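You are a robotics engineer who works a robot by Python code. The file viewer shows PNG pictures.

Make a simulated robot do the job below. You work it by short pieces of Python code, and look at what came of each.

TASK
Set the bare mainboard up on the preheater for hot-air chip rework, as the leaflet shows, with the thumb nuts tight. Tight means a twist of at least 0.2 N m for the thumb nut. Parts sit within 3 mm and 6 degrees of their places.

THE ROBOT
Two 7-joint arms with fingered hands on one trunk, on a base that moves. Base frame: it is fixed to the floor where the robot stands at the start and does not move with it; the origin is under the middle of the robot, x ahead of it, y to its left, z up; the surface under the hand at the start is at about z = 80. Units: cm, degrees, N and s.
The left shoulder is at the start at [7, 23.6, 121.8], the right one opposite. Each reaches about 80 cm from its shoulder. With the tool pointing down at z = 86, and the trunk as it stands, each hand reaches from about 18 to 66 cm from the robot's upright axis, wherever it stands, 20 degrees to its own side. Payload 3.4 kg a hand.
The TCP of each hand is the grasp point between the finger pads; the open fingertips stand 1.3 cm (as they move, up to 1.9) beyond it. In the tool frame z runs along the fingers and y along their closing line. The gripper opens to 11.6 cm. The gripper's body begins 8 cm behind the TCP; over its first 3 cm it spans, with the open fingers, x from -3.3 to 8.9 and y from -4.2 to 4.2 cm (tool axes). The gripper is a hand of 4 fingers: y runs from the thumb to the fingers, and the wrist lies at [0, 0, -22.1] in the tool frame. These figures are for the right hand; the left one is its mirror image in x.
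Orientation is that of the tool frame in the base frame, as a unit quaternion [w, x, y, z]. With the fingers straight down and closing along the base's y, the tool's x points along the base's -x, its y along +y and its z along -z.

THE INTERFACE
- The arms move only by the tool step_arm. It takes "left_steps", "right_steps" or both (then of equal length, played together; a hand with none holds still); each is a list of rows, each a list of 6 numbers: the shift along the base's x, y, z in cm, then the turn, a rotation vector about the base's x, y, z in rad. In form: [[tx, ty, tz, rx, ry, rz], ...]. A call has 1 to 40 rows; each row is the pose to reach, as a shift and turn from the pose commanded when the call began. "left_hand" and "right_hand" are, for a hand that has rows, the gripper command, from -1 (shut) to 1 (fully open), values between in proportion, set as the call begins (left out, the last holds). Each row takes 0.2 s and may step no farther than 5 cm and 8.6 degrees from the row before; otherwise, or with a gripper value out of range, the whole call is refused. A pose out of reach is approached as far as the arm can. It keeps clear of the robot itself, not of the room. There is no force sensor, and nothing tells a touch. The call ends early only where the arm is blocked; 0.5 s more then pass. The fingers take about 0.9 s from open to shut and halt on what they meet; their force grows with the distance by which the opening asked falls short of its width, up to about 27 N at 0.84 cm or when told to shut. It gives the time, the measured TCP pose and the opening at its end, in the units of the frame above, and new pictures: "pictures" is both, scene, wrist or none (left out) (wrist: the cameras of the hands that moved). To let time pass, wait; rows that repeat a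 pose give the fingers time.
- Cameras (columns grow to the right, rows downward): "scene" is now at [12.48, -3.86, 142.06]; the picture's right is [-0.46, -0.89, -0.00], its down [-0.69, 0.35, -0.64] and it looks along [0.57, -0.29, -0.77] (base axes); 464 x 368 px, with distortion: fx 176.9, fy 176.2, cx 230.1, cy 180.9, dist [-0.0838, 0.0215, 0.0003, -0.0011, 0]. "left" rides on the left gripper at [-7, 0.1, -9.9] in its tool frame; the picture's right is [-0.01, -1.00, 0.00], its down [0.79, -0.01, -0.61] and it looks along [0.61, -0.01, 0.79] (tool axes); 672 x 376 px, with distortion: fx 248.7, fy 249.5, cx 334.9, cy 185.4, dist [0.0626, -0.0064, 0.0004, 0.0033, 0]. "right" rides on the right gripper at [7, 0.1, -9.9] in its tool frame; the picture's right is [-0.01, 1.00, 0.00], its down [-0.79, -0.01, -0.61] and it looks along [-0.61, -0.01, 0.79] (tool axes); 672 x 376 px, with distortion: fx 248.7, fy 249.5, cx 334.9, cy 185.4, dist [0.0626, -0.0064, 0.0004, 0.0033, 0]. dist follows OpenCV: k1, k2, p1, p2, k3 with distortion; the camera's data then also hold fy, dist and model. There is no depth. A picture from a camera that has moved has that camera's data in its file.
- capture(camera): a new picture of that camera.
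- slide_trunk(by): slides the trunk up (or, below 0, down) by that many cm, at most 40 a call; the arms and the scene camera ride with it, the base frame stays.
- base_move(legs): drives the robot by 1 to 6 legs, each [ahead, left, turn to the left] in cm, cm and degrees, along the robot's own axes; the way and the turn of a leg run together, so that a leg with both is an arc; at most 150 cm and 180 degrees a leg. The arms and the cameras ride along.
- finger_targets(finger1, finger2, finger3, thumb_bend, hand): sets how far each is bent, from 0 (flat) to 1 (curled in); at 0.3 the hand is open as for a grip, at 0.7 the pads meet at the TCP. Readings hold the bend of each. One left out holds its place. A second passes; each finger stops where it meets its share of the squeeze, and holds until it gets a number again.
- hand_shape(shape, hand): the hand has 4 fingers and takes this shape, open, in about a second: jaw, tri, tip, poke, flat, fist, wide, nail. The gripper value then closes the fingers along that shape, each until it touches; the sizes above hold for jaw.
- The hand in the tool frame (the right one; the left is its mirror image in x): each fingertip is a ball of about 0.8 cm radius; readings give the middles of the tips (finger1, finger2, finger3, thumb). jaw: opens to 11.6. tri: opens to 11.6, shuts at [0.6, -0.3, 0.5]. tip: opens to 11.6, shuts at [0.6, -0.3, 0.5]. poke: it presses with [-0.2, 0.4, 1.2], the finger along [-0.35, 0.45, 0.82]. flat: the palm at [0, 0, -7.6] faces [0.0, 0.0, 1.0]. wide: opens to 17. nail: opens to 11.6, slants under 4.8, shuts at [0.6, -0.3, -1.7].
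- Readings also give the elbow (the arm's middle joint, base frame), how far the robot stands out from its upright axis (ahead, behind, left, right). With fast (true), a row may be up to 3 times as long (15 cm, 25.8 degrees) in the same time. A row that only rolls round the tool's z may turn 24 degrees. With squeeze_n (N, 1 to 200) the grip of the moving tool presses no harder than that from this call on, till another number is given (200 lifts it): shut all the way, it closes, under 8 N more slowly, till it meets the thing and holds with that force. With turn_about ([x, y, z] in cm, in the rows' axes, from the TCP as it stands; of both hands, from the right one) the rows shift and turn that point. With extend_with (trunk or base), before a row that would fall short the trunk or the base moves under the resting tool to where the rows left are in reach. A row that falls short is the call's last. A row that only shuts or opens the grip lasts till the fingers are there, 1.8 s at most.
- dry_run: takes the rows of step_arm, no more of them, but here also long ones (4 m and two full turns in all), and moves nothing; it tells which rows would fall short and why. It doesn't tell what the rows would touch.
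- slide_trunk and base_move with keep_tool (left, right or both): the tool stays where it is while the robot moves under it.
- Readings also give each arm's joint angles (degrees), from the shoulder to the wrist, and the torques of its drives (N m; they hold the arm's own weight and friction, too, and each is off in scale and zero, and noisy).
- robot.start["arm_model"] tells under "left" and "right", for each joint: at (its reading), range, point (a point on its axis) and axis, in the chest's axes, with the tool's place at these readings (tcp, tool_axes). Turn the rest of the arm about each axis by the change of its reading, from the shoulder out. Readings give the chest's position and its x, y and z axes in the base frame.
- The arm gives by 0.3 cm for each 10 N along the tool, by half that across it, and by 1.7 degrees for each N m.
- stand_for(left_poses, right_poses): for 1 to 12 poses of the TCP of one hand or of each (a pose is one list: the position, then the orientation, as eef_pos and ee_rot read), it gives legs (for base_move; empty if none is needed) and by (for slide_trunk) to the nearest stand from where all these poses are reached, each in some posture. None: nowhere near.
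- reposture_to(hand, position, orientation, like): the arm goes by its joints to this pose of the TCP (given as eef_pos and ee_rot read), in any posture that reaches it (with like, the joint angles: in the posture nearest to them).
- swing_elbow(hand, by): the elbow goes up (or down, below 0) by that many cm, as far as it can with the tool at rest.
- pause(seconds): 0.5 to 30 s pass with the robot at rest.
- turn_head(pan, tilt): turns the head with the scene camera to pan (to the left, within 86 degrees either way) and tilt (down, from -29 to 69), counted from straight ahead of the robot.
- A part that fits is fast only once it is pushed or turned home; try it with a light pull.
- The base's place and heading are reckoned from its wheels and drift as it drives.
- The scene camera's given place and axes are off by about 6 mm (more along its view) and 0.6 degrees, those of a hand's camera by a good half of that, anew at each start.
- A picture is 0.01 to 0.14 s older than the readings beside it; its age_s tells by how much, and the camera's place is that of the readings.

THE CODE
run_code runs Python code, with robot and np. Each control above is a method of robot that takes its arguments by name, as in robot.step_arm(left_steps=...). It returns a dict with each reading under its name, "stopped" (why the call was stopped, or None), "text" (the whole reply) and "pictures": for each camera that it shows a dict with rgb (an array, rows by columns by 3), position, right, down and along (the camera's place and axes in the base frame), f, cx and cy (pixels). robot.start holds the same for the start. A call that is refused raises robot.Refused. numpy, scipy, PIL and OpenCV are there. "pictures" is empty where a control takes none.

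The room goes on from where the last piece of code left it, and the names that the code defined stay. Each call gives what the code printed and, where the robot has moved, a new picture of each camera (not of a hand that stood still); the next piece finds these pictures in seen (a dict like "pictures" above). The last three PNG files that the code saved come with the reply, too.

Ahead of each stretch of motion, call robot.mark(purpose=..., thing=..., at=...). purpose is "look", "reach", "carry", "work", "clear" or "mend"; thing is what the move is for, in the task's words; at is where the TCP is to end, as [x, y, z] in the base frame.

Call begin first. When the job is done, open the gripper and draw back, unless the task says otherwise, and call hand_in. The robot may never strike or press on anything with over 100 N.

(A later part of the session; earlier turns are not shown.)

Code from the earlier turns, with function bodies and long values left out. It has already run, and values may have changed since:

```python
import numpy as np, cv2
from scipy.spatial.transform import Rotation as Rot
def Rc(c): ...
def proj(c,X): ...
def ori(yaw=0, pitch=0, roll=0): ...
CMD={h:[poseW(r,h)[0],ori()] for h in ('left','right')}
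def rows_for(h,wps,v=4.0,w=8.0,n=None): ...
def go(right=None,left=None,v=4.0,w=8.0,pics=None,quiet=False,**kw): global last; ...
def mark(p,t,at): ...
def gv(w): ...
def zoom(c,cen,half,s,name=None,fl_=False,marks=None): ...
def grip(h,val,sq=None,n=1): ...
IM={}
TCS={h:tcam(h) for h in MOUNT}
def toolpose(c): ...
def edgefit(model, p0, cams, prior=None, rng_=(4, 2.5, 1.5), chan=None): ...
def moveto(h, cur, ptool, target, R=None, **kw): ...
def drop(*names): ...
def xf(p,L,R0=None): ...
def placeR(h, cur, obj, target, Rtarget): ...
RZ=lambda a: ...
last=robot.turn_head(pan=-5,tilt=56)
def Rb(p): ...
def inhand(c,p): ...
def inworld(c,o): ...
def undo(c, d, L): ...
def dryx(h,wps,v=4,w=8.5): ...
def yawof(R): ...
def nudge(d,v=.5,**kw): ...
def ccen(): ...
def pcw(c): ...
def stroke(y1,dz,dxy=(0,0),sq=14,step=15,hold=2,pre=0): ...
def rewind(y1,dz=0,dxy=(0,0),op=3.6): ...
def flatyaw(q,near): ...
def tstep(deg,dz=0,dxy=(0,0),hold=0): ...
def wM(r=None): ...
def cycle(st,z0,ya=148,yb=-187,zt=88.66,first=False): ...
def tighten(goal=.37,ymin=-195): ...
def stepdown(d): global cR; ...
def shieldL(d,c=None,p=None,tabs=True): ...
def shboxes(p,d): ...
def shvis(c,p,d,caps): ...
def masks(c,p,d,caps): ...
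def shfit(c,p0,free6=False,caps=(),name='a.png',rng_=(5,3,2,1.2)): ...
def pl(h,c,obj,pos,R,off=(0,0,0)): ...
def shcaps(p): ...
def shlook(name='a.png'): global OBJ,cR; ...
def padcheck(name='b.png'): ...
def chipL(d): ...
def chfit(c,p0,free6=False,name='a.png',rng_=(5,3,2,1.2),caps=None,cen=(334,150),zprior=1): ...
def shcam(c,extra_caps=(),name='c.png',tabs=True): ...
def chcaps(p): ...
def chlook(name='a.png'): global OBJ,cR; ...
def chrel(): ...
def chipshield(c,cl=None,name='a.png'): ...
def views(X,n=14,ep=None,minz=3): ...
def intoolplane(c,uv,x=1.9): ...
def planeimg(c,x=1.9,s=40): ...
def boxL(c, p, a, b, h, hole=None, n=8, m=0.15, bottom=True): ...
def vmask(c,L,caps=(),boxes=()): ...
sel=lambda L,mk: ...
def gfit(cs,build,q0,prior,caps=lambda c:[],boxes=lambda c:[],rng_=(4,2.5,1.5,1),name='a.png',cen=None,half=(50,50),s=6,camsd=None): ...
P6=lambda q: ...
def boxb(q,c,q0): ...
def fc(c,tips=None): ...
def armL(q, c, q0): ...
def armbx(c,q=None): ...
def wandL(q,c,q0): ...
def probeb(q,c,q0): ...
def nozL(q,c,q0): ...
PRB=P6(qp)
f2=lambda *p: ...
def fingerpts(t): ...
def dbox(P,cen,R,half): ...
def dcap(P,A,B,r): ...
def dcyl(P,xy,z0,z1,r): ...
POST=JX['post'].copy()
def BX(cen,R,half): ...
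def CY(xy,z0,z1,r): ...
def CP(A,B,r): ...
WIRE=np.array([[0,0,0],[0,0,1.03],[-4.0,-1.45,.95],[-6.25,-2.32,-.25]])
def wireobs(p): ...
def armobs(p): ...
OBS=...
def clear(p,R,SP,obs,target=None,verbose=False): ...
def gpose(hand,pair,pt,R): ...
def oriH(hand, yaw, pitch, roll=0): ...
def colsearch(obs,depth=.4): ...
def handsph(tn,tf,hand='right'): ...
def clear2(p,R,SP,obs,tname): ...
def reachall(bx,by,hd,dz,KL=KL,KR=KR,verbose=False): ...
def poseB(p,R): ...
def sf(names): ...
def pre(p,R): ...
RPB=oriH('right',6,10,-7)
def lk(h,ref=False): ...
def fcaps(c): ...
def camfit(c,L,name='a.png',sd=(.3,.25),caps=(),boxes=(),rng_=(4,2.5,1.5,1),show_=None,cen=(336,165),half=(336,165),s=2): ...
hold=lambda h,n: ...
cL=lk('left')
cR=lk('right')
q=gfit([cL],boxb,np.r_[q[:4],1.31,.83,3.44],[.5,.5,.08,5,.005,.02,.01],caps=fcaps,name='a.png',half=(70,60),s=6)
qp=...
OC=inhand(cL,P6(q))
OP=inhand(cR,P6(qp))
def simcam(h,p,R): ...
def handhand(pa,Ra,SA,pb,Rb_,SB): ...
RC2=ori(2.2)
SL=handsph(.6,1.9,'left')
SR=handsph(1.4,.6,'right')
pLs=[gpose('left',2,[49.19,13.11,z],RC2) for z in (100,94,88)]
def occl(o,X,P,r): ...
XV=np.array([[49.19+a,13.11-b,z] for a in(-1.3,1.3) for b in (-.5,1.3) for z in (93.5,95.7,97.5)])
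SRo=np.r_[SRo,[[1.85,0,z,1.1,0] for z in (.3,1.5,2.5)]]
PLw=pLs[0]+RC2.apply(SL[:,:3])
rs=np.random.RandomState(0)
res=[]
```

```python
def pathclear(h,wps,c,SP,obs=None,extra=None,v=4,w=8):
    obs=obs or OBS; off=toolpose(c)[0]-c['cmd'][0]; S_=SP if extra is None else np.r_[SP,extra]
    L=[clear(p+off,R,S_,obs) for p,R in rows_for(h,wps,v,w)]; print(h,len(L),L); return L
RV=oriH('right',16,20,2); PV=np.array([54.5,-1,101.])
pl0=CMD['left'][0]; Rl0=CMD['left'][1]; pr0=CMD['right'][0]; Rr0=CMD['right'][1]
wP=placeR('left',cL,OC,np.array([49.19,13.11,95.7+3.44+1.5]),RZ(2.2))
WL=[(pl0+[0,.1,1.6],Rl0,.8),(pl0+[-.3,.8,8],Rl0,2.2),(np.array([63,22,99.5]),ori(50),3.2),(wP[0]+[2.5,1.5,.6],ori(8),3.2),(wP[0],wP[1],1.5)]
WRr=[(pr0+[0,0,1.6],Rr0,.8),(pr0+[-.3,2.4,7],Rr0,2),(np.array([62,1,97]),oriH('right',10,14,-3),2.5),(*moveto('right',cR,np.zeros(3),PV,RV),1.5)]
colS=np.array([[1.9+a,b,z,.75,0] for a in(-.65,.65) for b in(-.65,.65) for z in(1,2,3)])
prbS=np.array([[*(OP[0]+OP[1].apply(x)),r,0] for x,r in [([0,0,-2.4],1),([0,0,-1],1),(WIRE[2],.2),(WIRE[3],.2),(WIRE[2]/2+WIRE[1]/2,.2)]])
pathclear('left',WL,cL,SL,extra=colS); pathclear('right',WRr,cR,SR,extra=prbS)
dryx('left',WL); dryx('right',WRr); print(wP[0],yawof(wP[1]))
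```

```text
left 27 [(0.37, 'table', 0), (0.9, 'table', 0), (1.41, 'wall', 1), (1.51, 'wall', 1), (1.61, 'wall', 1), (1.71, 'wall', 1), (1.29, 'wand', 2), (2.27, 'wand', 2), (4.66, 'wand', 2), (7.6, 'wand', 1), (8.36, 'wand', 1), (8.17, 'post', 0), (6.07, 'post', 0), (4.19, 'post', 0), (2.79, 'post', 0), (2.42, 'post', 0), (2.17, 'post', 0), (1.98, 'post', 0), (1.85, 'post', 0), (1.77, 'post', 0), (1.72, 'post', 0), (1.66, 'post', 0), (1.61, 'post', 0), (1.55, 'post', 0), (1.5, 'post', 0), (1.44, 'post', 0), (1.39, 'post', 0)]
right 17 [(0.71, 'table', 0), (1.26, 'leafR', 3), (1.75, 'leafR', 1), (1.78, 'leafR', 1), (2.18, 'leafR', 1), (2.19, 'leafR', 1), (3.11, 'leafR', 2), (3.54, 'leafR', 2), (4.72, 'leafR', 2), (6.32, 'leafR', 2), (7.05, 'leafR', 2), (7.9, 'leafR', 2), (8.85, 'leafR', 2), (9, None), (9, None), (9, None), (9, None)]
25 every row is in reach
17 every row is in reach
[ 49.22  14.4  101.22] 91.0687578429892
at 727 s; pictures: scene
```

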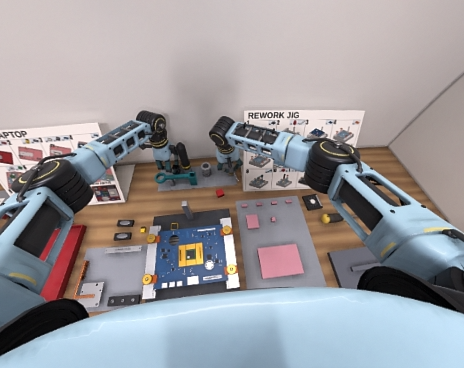

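```python
wP=placeR('left',cL,OC,np.array([49.19,13.11,95.7+3.44+1.2]),RZ(2.2-90)); print(wP[0],yawof(wP[1]))
WL=[(pl0+[0,.1,1.6],Rl0,.8),(pl0+[-.3,1.4,8.5],Rl0,2.4),(np.array([63,22,99.5]),ori(45),3.2),(wP[0]+[2.0,1.2,.6],ori(6),3.0),(wP[0],wP[1],1.2)]
L=pathclear('left',WL,cL,SL,extra=colS); dryx('left',WL)
mark('carry','collar',wP[0])
go(left=WL,right=WRr)
cL=lk('left'); cR=lk('right')
```

```text
[ 51.16  12.53 100.92] 1.0687578429891926
left 18 [(0.37, 'table', 0), (0.9, 'table', 0), (1.41, 'wall', 1), (1.51, 'wall', 1), (1.61, 'wall', 1), (1.71, 'wall', 1), (1.77, 'wand', 2), (2.6, 'wand', 2), (4.91, 'wand', 2), (7.48, 'wand', 1), (8.21, 'wand', 1), (7.32, 'post', 0), (4.89, 'post', 0), (2.8, 'post', 0), (1.77, 'post', 0), (1.49, 'post', 0), (1.29, 'post', 0), (1.09, 'post', 0)]
18 every row is in reach
right pos [ 53.81  -1.53 101.02] err [-0.27  0.13  0.44] rot err [-0.22  0.18 -0.13] w 1.04 bend [0.66, 0.71, 0.71, 0.64] J [80.9, 35.2, -80.2, 125.4, 67.9, -89.7, -18.6]
left pos [ 50.92  12.99 100.6 ] err [-0.24  0.46 -0.32] rot err [0.04 0.44 0.01] w 0.35 bend [0.71, 0.63, 0.63, 0.7] J [81.5, 40.5, -78.2, 120.2, -92.2, 98.8, -9.1]
L_304 tcp [ 51.4   12.88 100.61] -cmd [ 0.24  0.35 -0.32] [0.05 0.29 0.89] fit None
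R_305 tcp [ 54.39  -1.49 101.2 ] -cmd [0.31 0.16 0.62] [-0.12  0.23  0.54] fit None
at 731 s; pictures: scene, right, left
```

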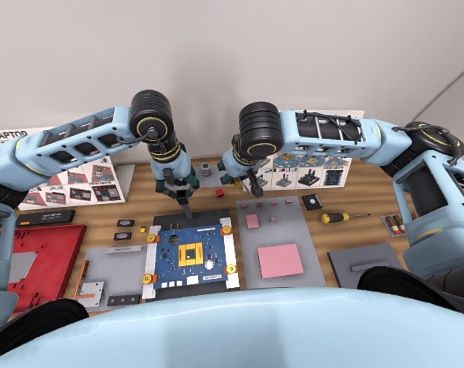

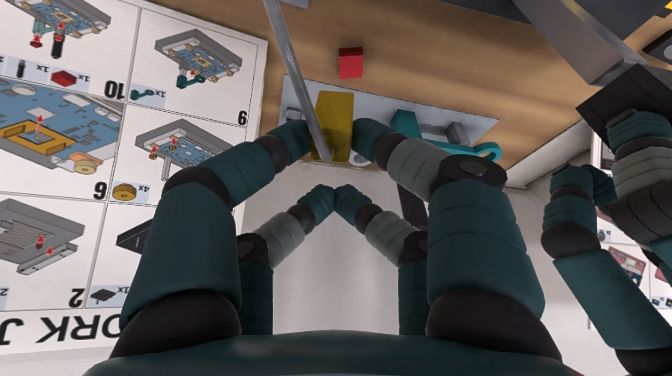

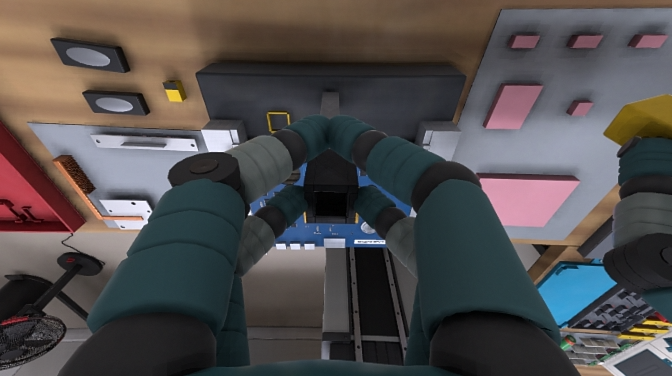

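```python
def ovl(c,L,col=(0,255,0)): return [(proj(c,l),col,'l') for l in L]
PQ=np.r_[POST,2.2,.8,.0,11.26]
def postL(c,q=None):
    q=PQ if q is None else q; return xf(P6(q),boxL(c,P6(q),q[4],q[4],q[6],None,n=14))
ci=inworld(cL,OC); print(ci)
def colL(c,p,hole=.84): return xf(p,boxL(c,p,1.31,1.31,3.44,hole))
def bright(c,g=.6):
    d=dict(c); d['rgb']=(255*(c['rgb']/255.)**g).astype(np.uint8); return d
zoom(bright(cR),(590,75),(80,75),7,'a.png')
zoom(bright(cR),(590,75),(80,75),7,'b.png',marks=ovl(cR,postL(cR))+ovl(cR,colL(cR,ci),(255,0,255)))
zoom(bright(cL),(330,150),(90,90),6,'c.png',marks=ovl(cL,postL(cL))+ovl(cL,colL(cL,ci),(255,0,255)))
```

```text
[ 49.49  12.86 100.42  -0.04   0.19 -88.05]
a.png origin 510 0 scale 7
b.png origin 510 0 scale 7
c.png origin 240 60 scale 6
at 731 s; pictures: a.png, b.png, c.png
```

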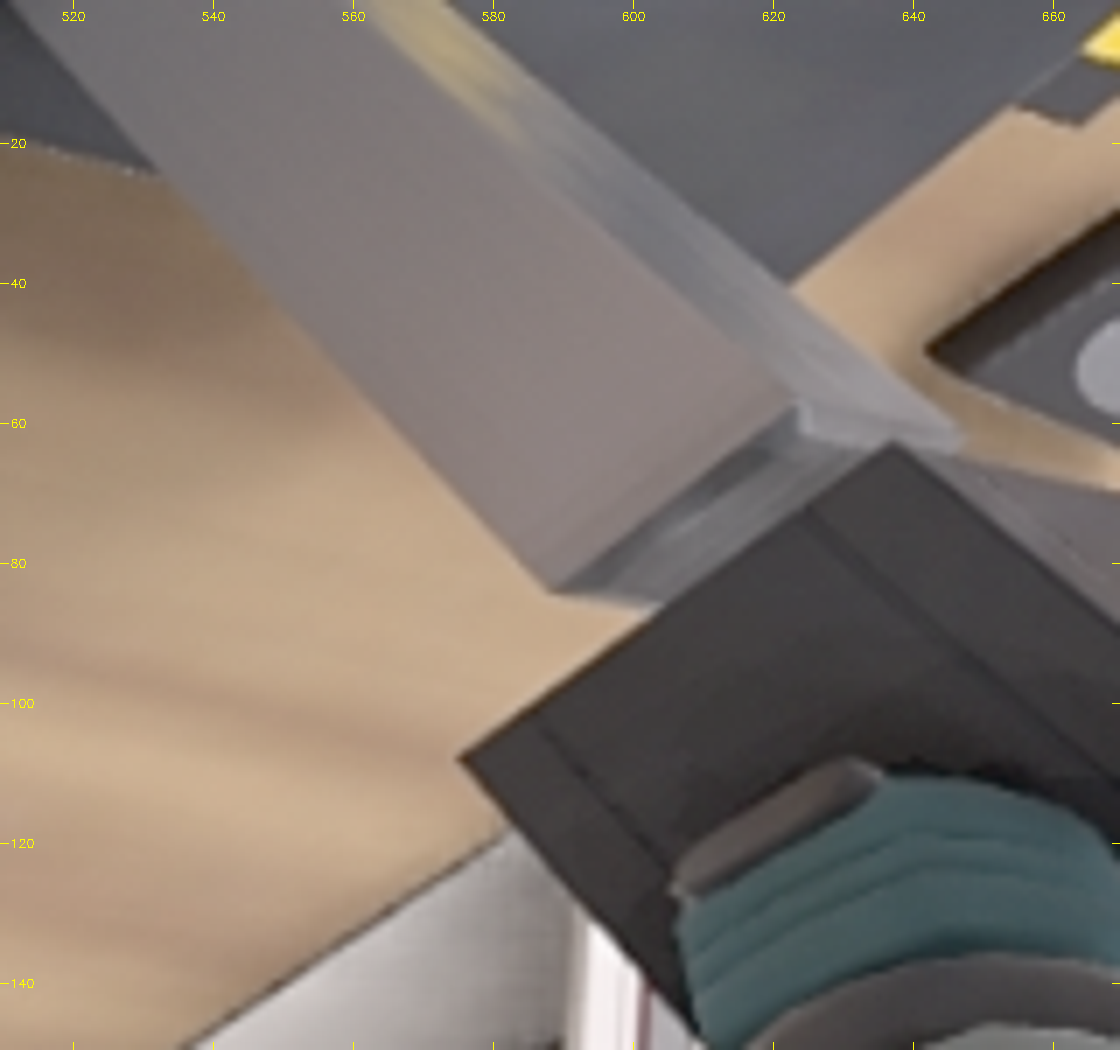

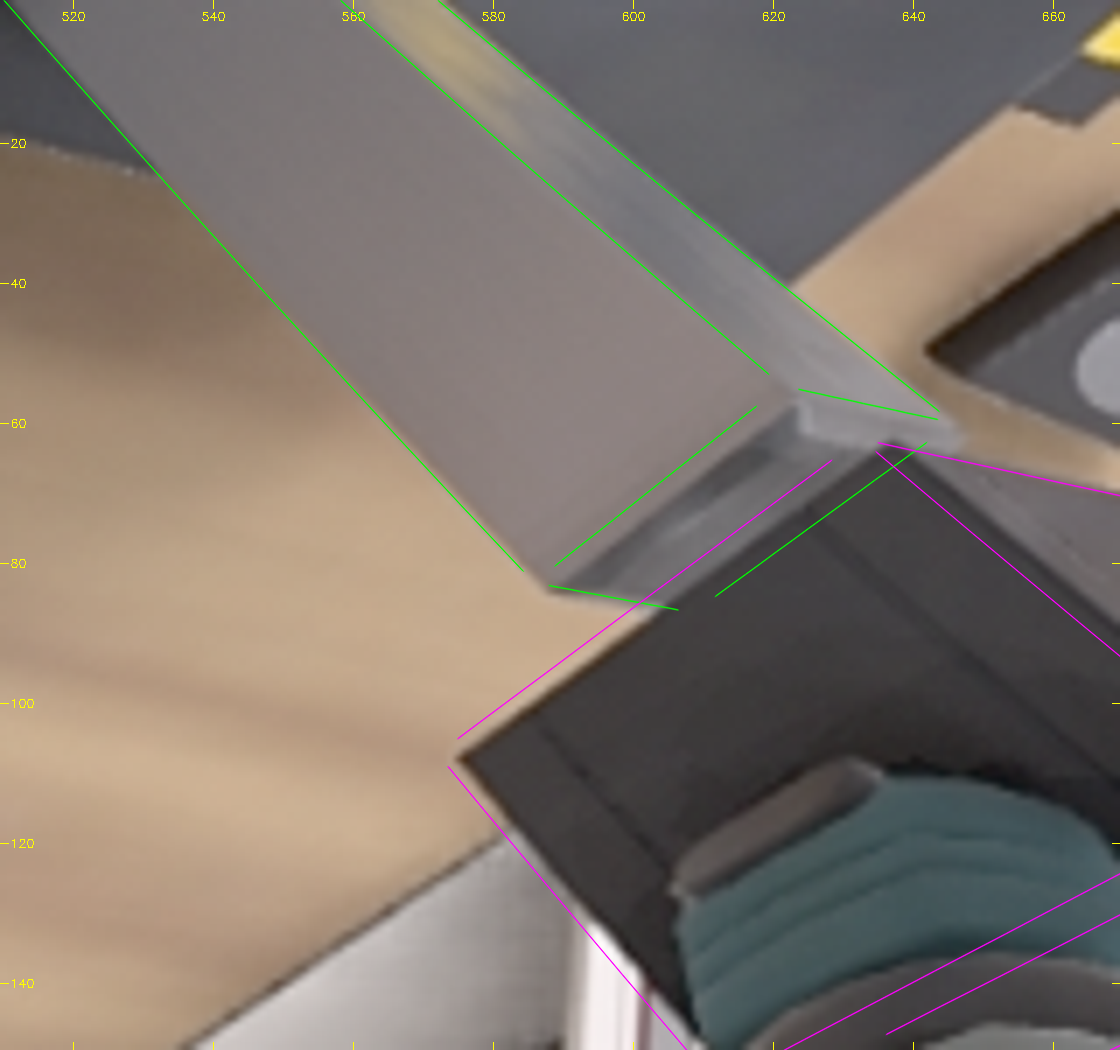

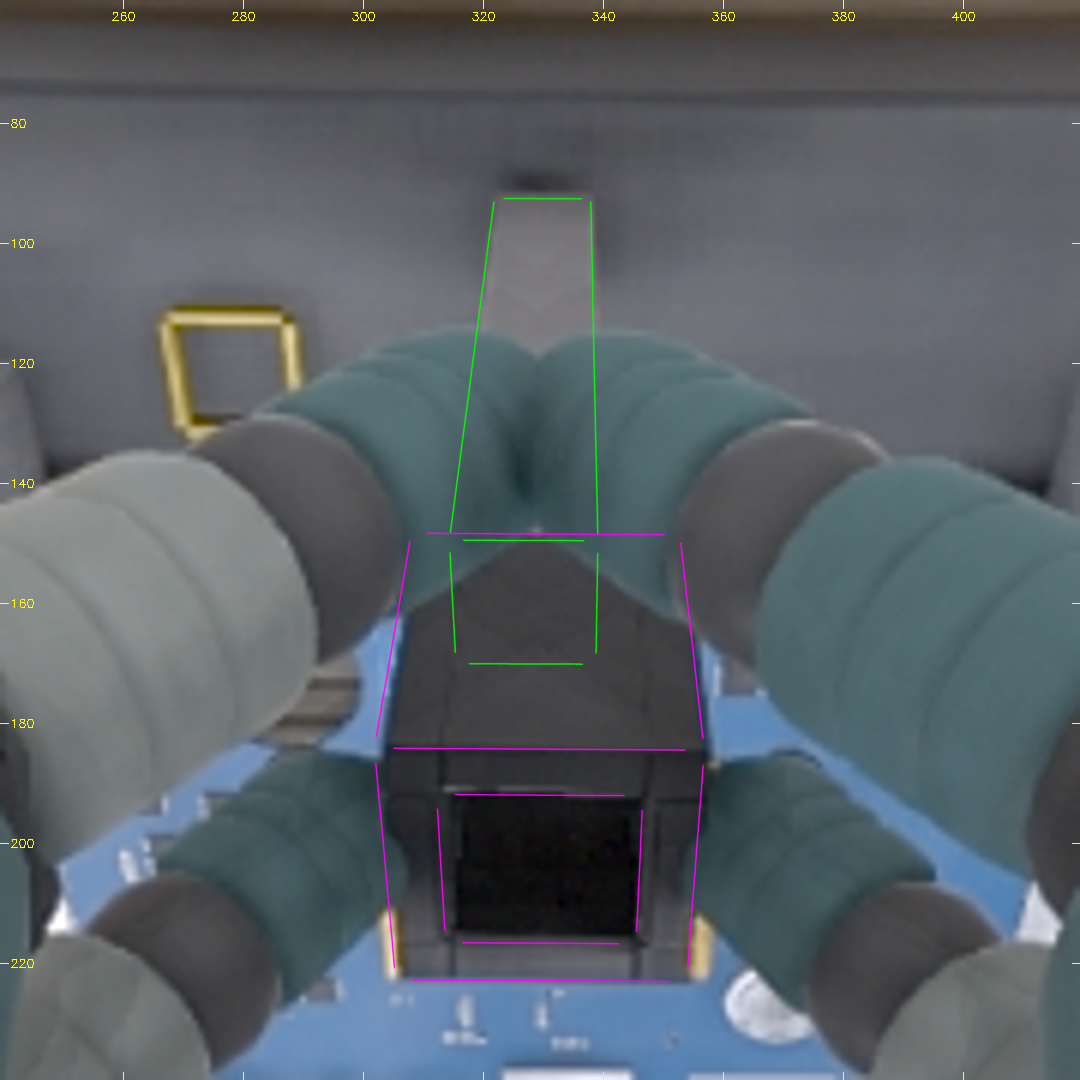

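```python
def pcfit(cL,cR,ci,hh=3.44,half=1.31,hole=.86,extraL=None,boxes=lambda c:[],tilt=1.5,zcut=None):
    # q: post x,y,z,yaw, part 6, right camera shift 3
    q0=np.r_[PQ[:4],ci,0,0,0]; M={}
    for c in (cL,cR):
        LP=boxL(c,P6(PQ),PQ[4],PQ[4],PQ[6],None,n=16,m=.3); LC=boxL(c,ci,half,half,hh,hole if c is cL else None,n=10)
        if extraL: LC=LC+extraL(c)
        caps=fcaps(cL)+(fcaps(cR) if c is cR else [])
        cb=(ci[:3]+Rb(ci).apply([0,0,-hh/2]),Rb(ci),[half+.08,half+.08,hh/2+.08])
        mp=vmask(c,xf(P6(PQ),LP),caps,[cb]+boxes(c)); mc=vmask(c,xf(ci,LC),caps,boxes(c))
        M[c['name']]=(sel(LP,mp),sel(LC,mc))
    def m(q,c):
        LP,LC=M[c['name']]; L=xf(P6(q[:4]),LP)+xf(np.r_[q[4:7],np.degrees((Rot.from_rotvec(np.radians(q[7:10]-q0[7:10]))*Rb(ci)).as_rotvec())],LC)
        return undo(c,np.r_[q[10:13],0,0,0],L) if c is cR else L
    q=edgefit(m,q0,[cL,cR],prior=[.3,.3,.15,.5,.5,.5,.3,tilt,tilt,2,.15,.15,.15],rng_=(3,2,1.5,1))
    zoom(bright(cR),proj(cR,ci[:3]-[0,0,hh])[0],(80,75),6,'b.png',marks=ovl(cR,m(q,cR))); zoom(bright(cL),(330,150),(90,90),5,'c.png',marks=ovl(cL,m(q,cL)))
    p=np.r_[q[4:7],np.degrees((Rot.from_rotvec(np.radians(q[7:10]-q0[7:10]))*Rb(ci)).as_rotvec())]
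    bot=p[:3]+Rb(p).apply([0,0,-hh]); print('post',q[:4],'bottom - post',bot-q[:3],'axis',np.degrees(Rb(p).apply([0,0,1])[:2]),'yaw',np.degrees(np.arctan2(*Rb(p).apply([1,0,0])[[1,0]])))
    return q[:4],p
pq,ci2=pcfit(cL,cR,ci)
```

```text
edgefit [ 49.28  13.07  95.74   2.12  49.52  12.82 100.44  -0.61  -0.02 -88.77   0.1   -0.08  -0.1 ] rms 0.27
b.png origin 539 16 scale 6
c.png origin 240 60 scale 5
post [49.28 13.07 95.74  2.12] bottom - post [ 0.24 -0.29  1.26] axis [-0.06  0.48] yaw -88.77129229824392
at 731 s; pictures: b.png, c.png
```

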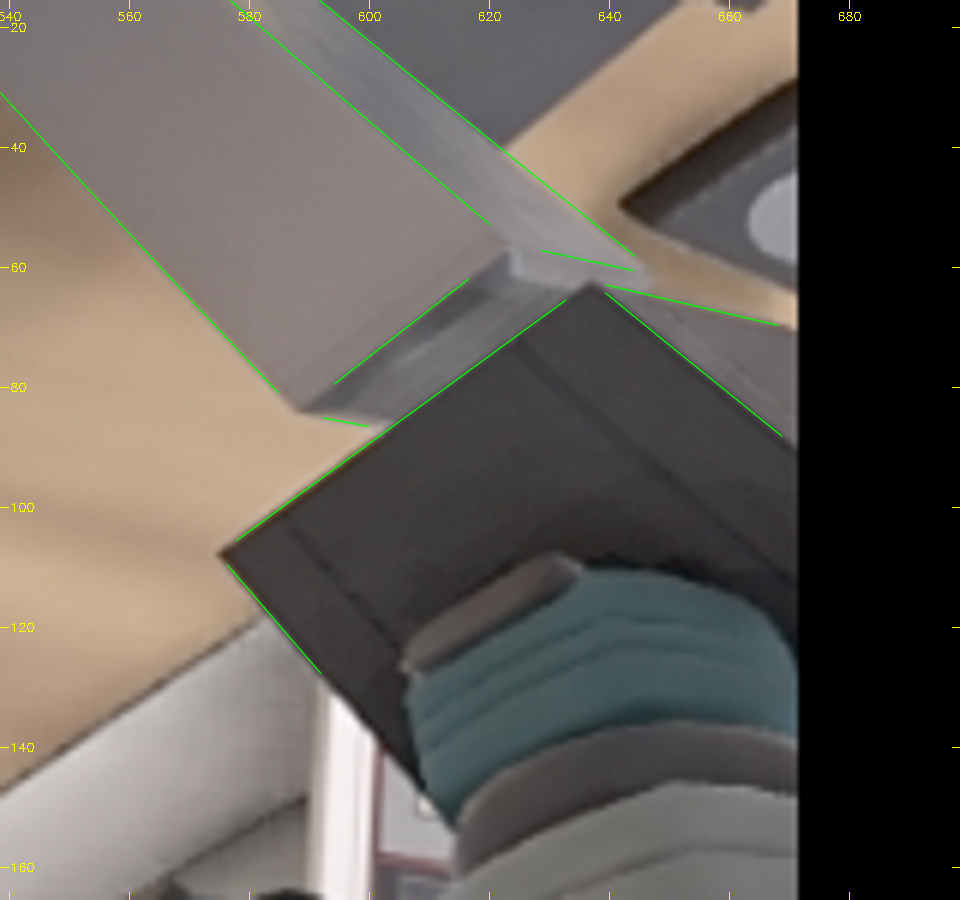

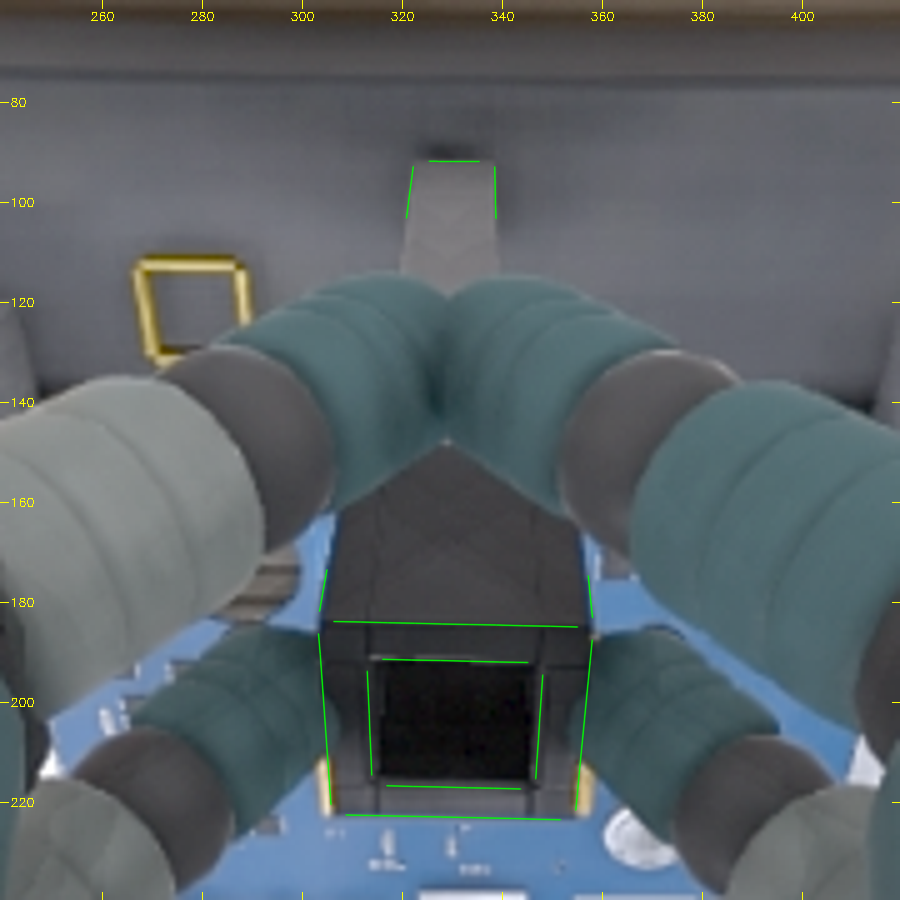

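```python
def shift(h,d,rv=(0,0,0),about=None,v=.5,**kw):
    p,R=CMD[h]; Q=Rot.from_rotvec(np.radians(rv)); a=np.zeros(3) if about is None else R.apply(about)
    return go(**{h:[(p+np.array(d,float)+a-Q.apply(a),Q*R,v)]},**kw)
PQ[:3]=pq[:3]; OC=inhand(cL,ci2); BOT=OC[0]+OC[1].apply([0,0,-3.44])
shift('left',[-.25,.28,-.9],[0.2,0,.6],BOT)
cL=lk('left'); cR=lk('right'); pq,ci2=pcfit(cL,cR,inworld(cL,OC)); print(last['left_joint torques'])
```

```text
left pos [50.68 13.22 99.74] err [-0.23  0.41 -0.28] rot err [-0.16  0.44 -0.02] w 0.35 bend [0.71, 0.63, 0.63, 0.7] J [80.5, 41.4, -78.8, 121.0, -93.2, 97.9, -8.6]
L_306 tcp [51.07 13.19 99.83] -cmd [ 0.16  0.38 -0.2 ] [-0.13  0.36  0.86] fit None
R_307 tcp [ 54.39  -1.47 101.22] -cmd [0.31 0.19 0.63] [-0.15  0.26  0.52] fit None
edgefit [ 49.2   13.1   95.73   2.11  49.19  13.11  99.66  -0.29  -0.17 -88.19   0.02  -0.02  -0.07] rms 0.26
b.png origin 540 3 scale 6
c.png origin 240 60 scale 5
post [49.2  13.1  95.73  2.11] bottom - post [-0.02 -0.01  0.49] axis [0.18 0.38] yaw -88.1848385314071
[9.58, 0.5, 5.22, 1.65, -0.06, -0.05, 0.2]
at 732 s; pictures: scene, left, b.png, c.png
```

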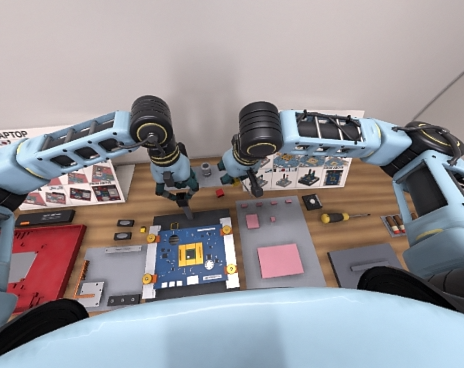

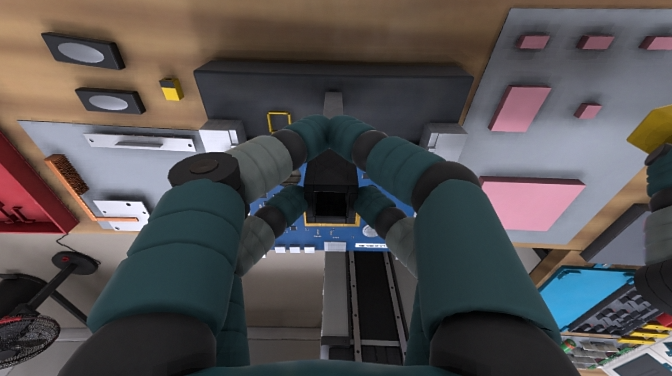

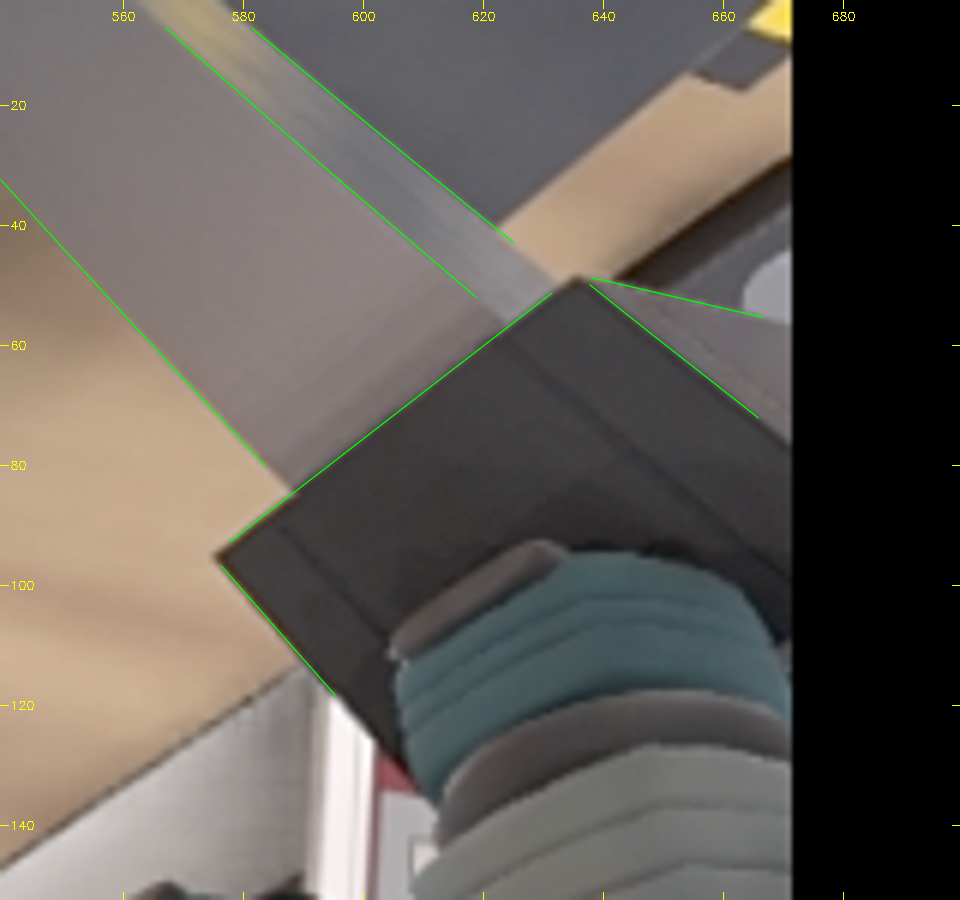

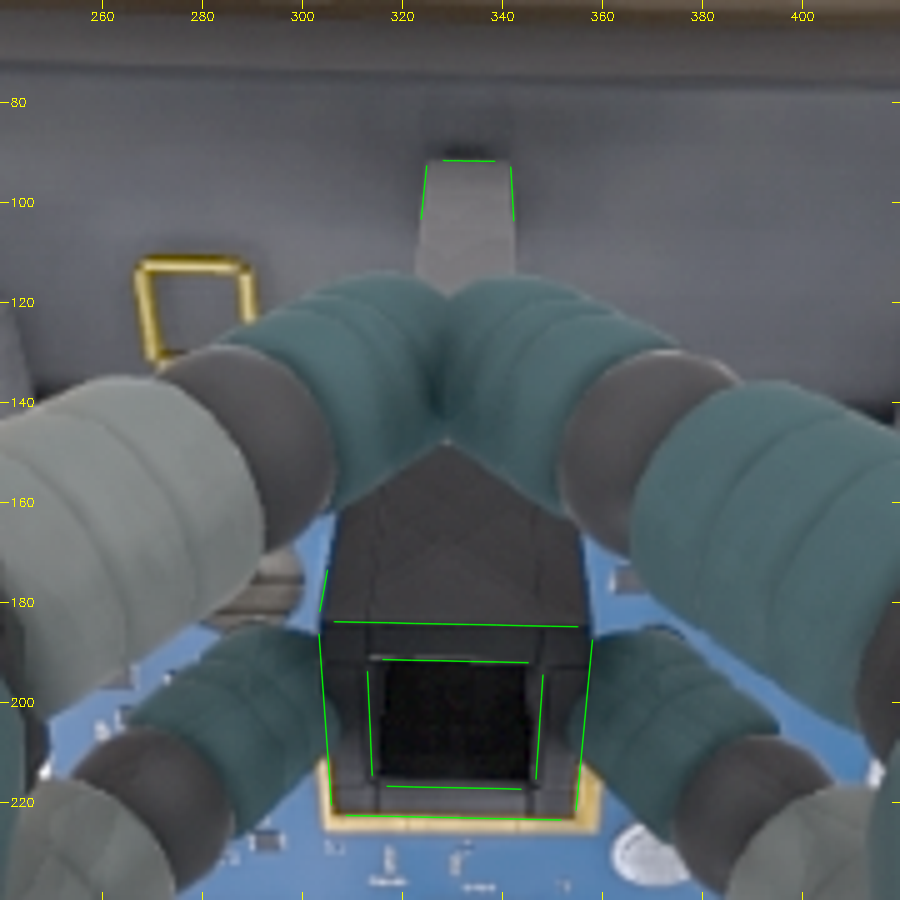

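```python
PQ[:3]=pq[:3]; OC=inhand(cL,ci2)
mark('carry','collar',[51.1,13.2,88.5])
shift('left',[0,0,-1.0],v=.3)
cL=lk('left'); cR=lk('right'); pq,ci2=pcfit(cL,cR,inworld(cL,OC)); print(last['left_joint torques'],inhand(cL,ci2)[0]-OC[0],last['left_fingertips'])
```

```text
left pos [50.64 13.31 98.78] err [-0.27  0.49 -0.24] rot err [-0.28  0.43 -0.02] w 0.25 bend [0.72, 0.65, 0.65, 0.7] J [79.5, 41.6, -79.7, 121.0, -94.6, 96.9, -8.9]
L_308 tcp [51.11 13.04 98.83] -cmd [ 0.2   0.23 -0.19] [-0.17  0.49  0.89] fit None
R_309 tcp [ 54.39  -1.5  101.22] -cmd [0.31 0.16 0.64] [-0.15  0.26  0.52] fit None
edgefit [ 49.22  12.94  95.76   2.09  49.22  12.98  98.7   -0.39  -0.7  -88.05   0.07  -0.1   -0.1 ] rms 0.26
b.png origin 526 -8 scale 6
c.png origin 240 60 scale 5
post [49.22 12.94 95.76  2.09] bottom - post [ 0.02  0.03 -0.5 ] axis [-0.32  0.23] yaw -88.05189183398417
[9.68, -0.12, 5.23, 1.26, -0.02, 0.11, 0.22] [ 0.01  0.03 -0.02] [[-1.87, 0.38, 0.56], [1.86, 1.64, 0.4], [1.88, -1.53, 0.54], [-1.89, -0.23, 0.35]]
at 733 s; pictures: scene, left, b.png, c.png
```

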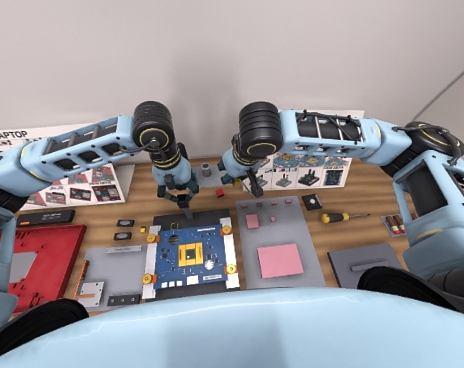

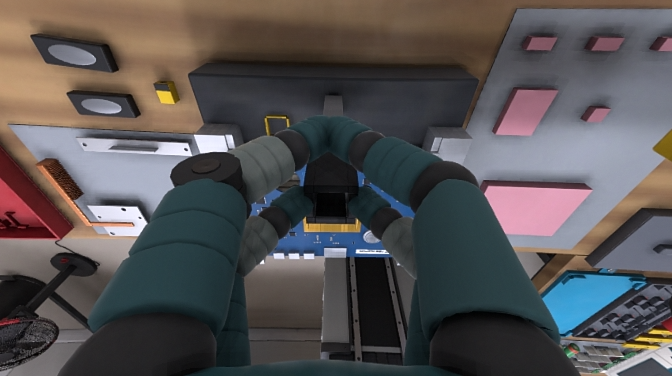

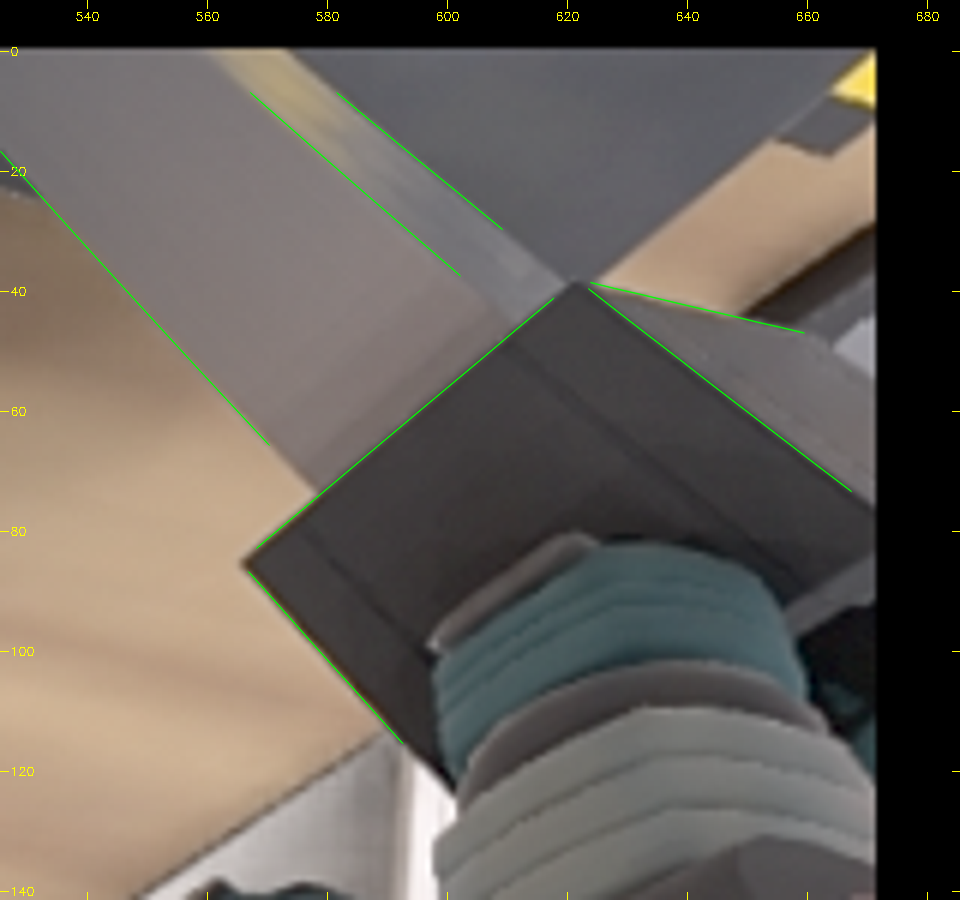

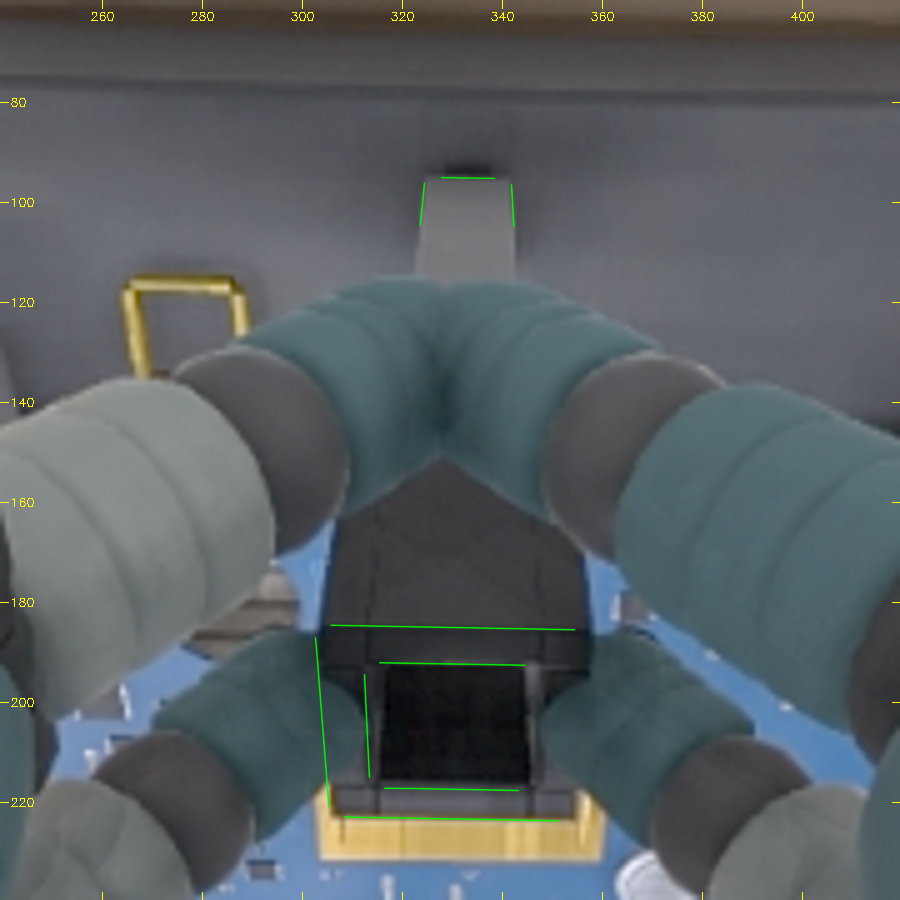

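```python
shift('left',[0,0,-3.2],v=.8,squeeze_n=6)
cL=lk('left'); cR=lk('right'); PQ[:3]=[49.2,13.05,95.74]; pq,ci2=pcfit(cL,cR,inworld(cL,OC)); print(last['left_joint torques'],inhand(cL,ci2)[0]-OC[0],last['left_fingertips'])
```

```text
left pos [50.78 13.23 95.48] err [-0.13  0.41 -0.34] rot err [-0.29  0.55 -0.02] w 0.2 bend [0.71, 0.65, 0.64, 0.7] J [76.3, 41.7, -82.6, 120.4, -99.3, 93.7, -9.6]
L_310 tcp [51.17 13.22 95.45] -cmd [ 0.26  0.41 -0.37] [-0.2   0.38  0.82] fit None
R_311 tcp [ 54.39  -1.49 101.21] -cmd [0.32 0.17 0.62] [-0.15  0.27  0.51] fit None
edgefit [ 49.29  13.15  95.81   2.22  49.31  13.14  95.33  -0.18  -0.5  -88.15   0.12   0.02  -0.1 ] rms 0.25
b.png origin 494 -38 scale 6
c.png origin 240 60 scale 5
post [49.29 13.15 95.81  2.22] bottom - post [ 0.03 -0.01 -3.91] axis [-0.12  0.12] yaw -88.15241133140887
[9.75, 0.7, 5.36, 2.05, -0.08, 0.02, 0.27] [-0.02  0.   -0.05] [[-1.84, 0.53, 0.56], [1.86, 1.64, 0.4], [1.84, -1.7, 0.38], [-1.89, -0.23, 0.35]]
at 735 s; pictures: scene, left, b.png, c.png
```

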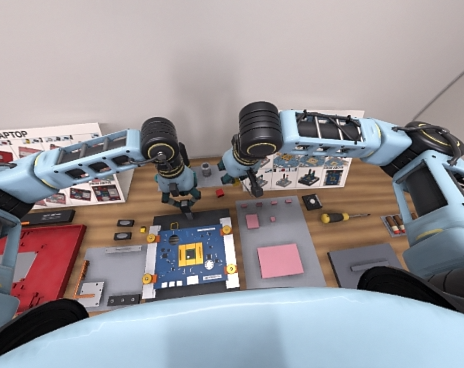

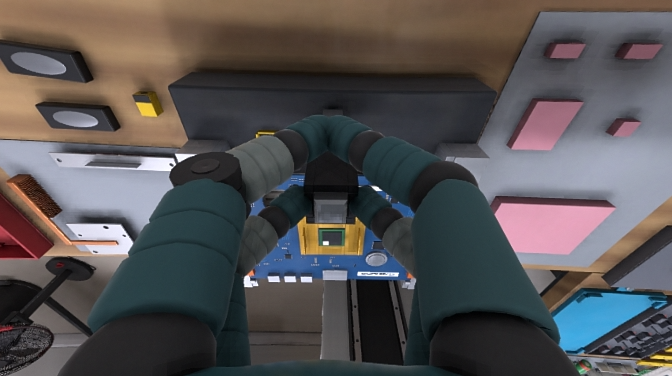

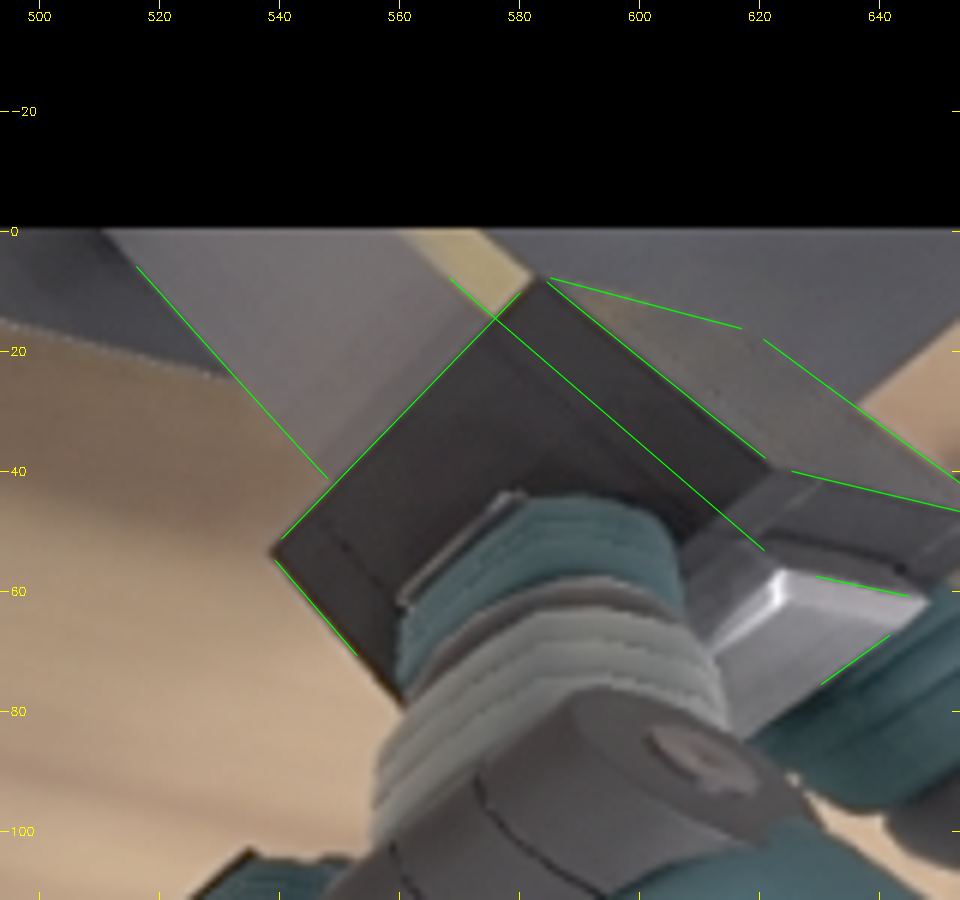

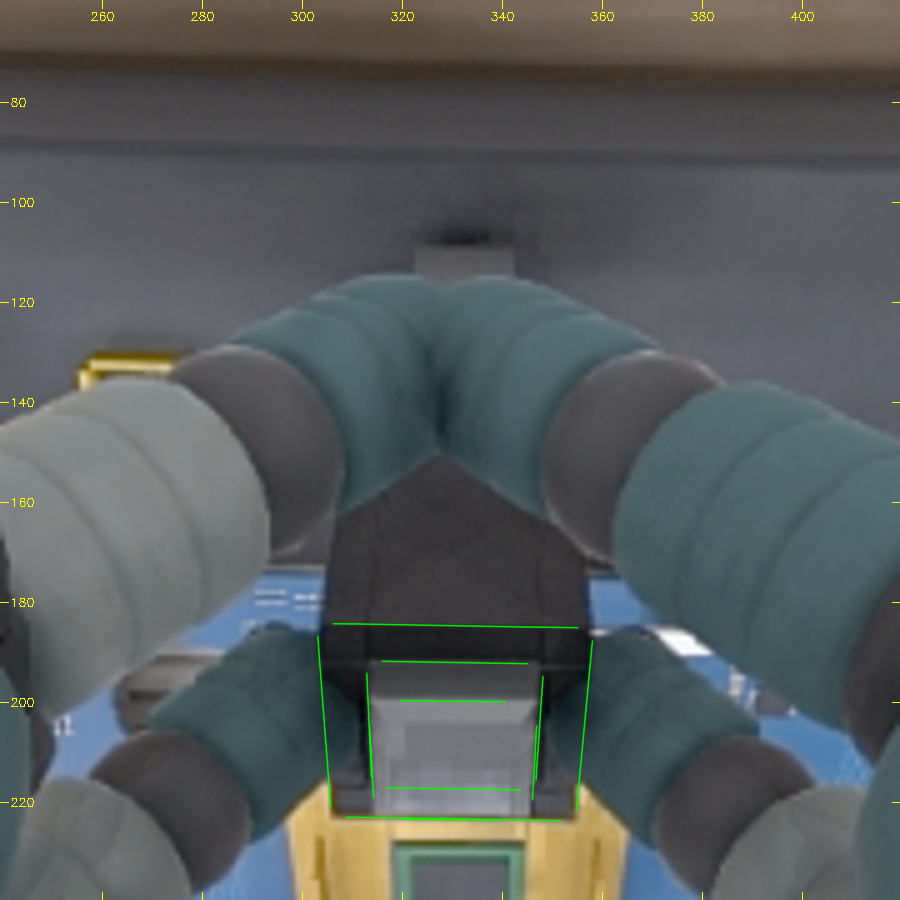

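```python
shift('left',[-.06,0,-6.8],v=1.0)
cL=lk('left'); print(last['left_joint torques'],last['left_fingertips'])
zoom(bright(cL),(330,200),(170,170),3,'c.png',marks=ovl(cL,postL(cL))+ovl(cL,colL(cL,inworld(cL,OC)),(255,0,255))); print(inworld(cL,OC))
```

```text
left pos [50.68 13.23 88.56] err [-0.17  0.42 -0.46] rot err [-0.17  0.56 -0.13] w 0.2 bend [0.71, 0.64, 0.65, 0.7] J [70.9, 40.9, -90.0, 116.8, -108.1, 85.6, -10.8]
L_312 tcp [51.14 13.19 88.62] -cmd [ 0.29  0.37 -0.4 ] [-0.15  0.5   0.77] fit None
[9.39, 0.72, 5.13, 2.64, -0.07, -0.05, 0.29] [[-1.84, 0.53, 0.56], [1.86, 1.64, 0.4], [1.93, -1.55, 0.33], [-1.89, -0.23, 0.35]]
c.png origin 160 30 scale 3
[ 49.26  13.1   88.47  -0.57  -0.05 -88.27]
at 737 s; pictures: scene, left, c.png
```

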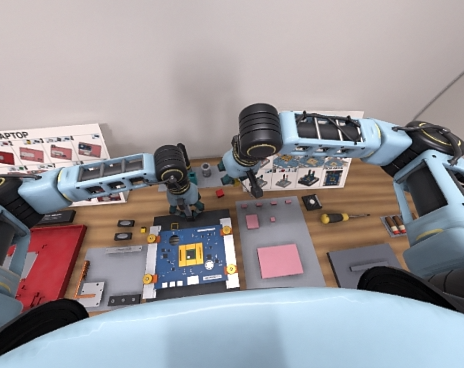

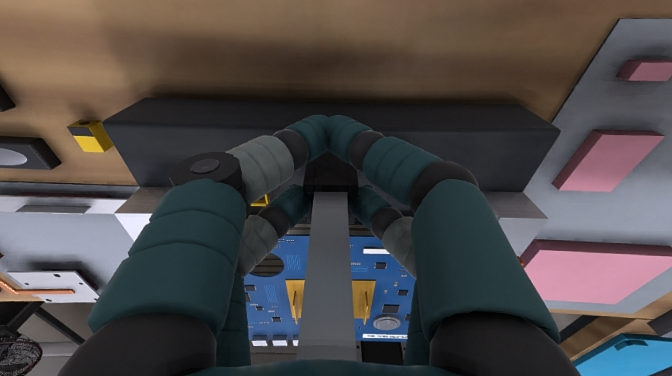

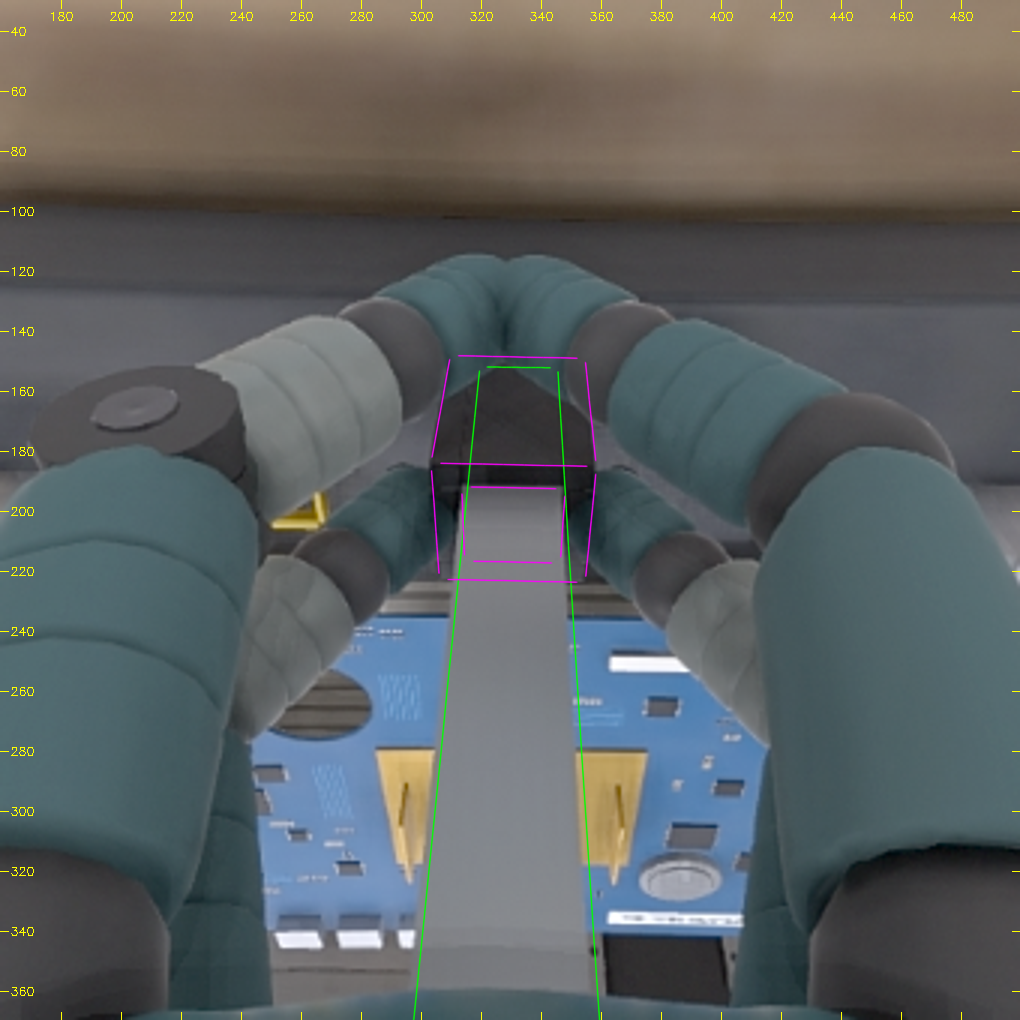

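```python
mark('clear','collar',[51.1,13.2,99])
grip('left',gv(3.6),200,n=1)
cL=lk('left'); ci=inworld(cL,OC)
qq=gfit([cL],lambda q,c,q0: xf(P6(q),boxL(c,P6(q0),1.31,1.31,3.44,None)),[ci[0],ci[1],87.9,2.2],[.08,.1,.6,1],caps=lambda c:fcaps(c)+[(np.r_[PQ[:2],88.8],PQ[:3],.95)],name='a.png',cen=[49.2,13.1,87],half=(70,70),s=6,rng_=(6,4,2.5,1.5,1))
```

```text
left pos [50.74 13.17 88.58] err [-0.11  0.36 -0.44] rot err [-0.17  0.56 -0.02] w 3.48 bend [0.58, 0.58, 0.58, 0.58] J [70.9, 40.9, -90.0, 116.6, -108.1, 85.5, -11.0]
[[-1.96, 2.61, 0.52], [1.92, 2.54, 0.51], [1.86, -2.58, 0.51], [-1.85, -2.61, 0.5]]
L_313 tcp [51.26 13.18 88.55] -cmd [ 0.41  0.37 -0.48] [-0.13  0.35  0.73] fit None
edgefit [49.36 13.1  87.9   2.02] rms 0.23
at 738 s; pictures: scene, left, a.png
```

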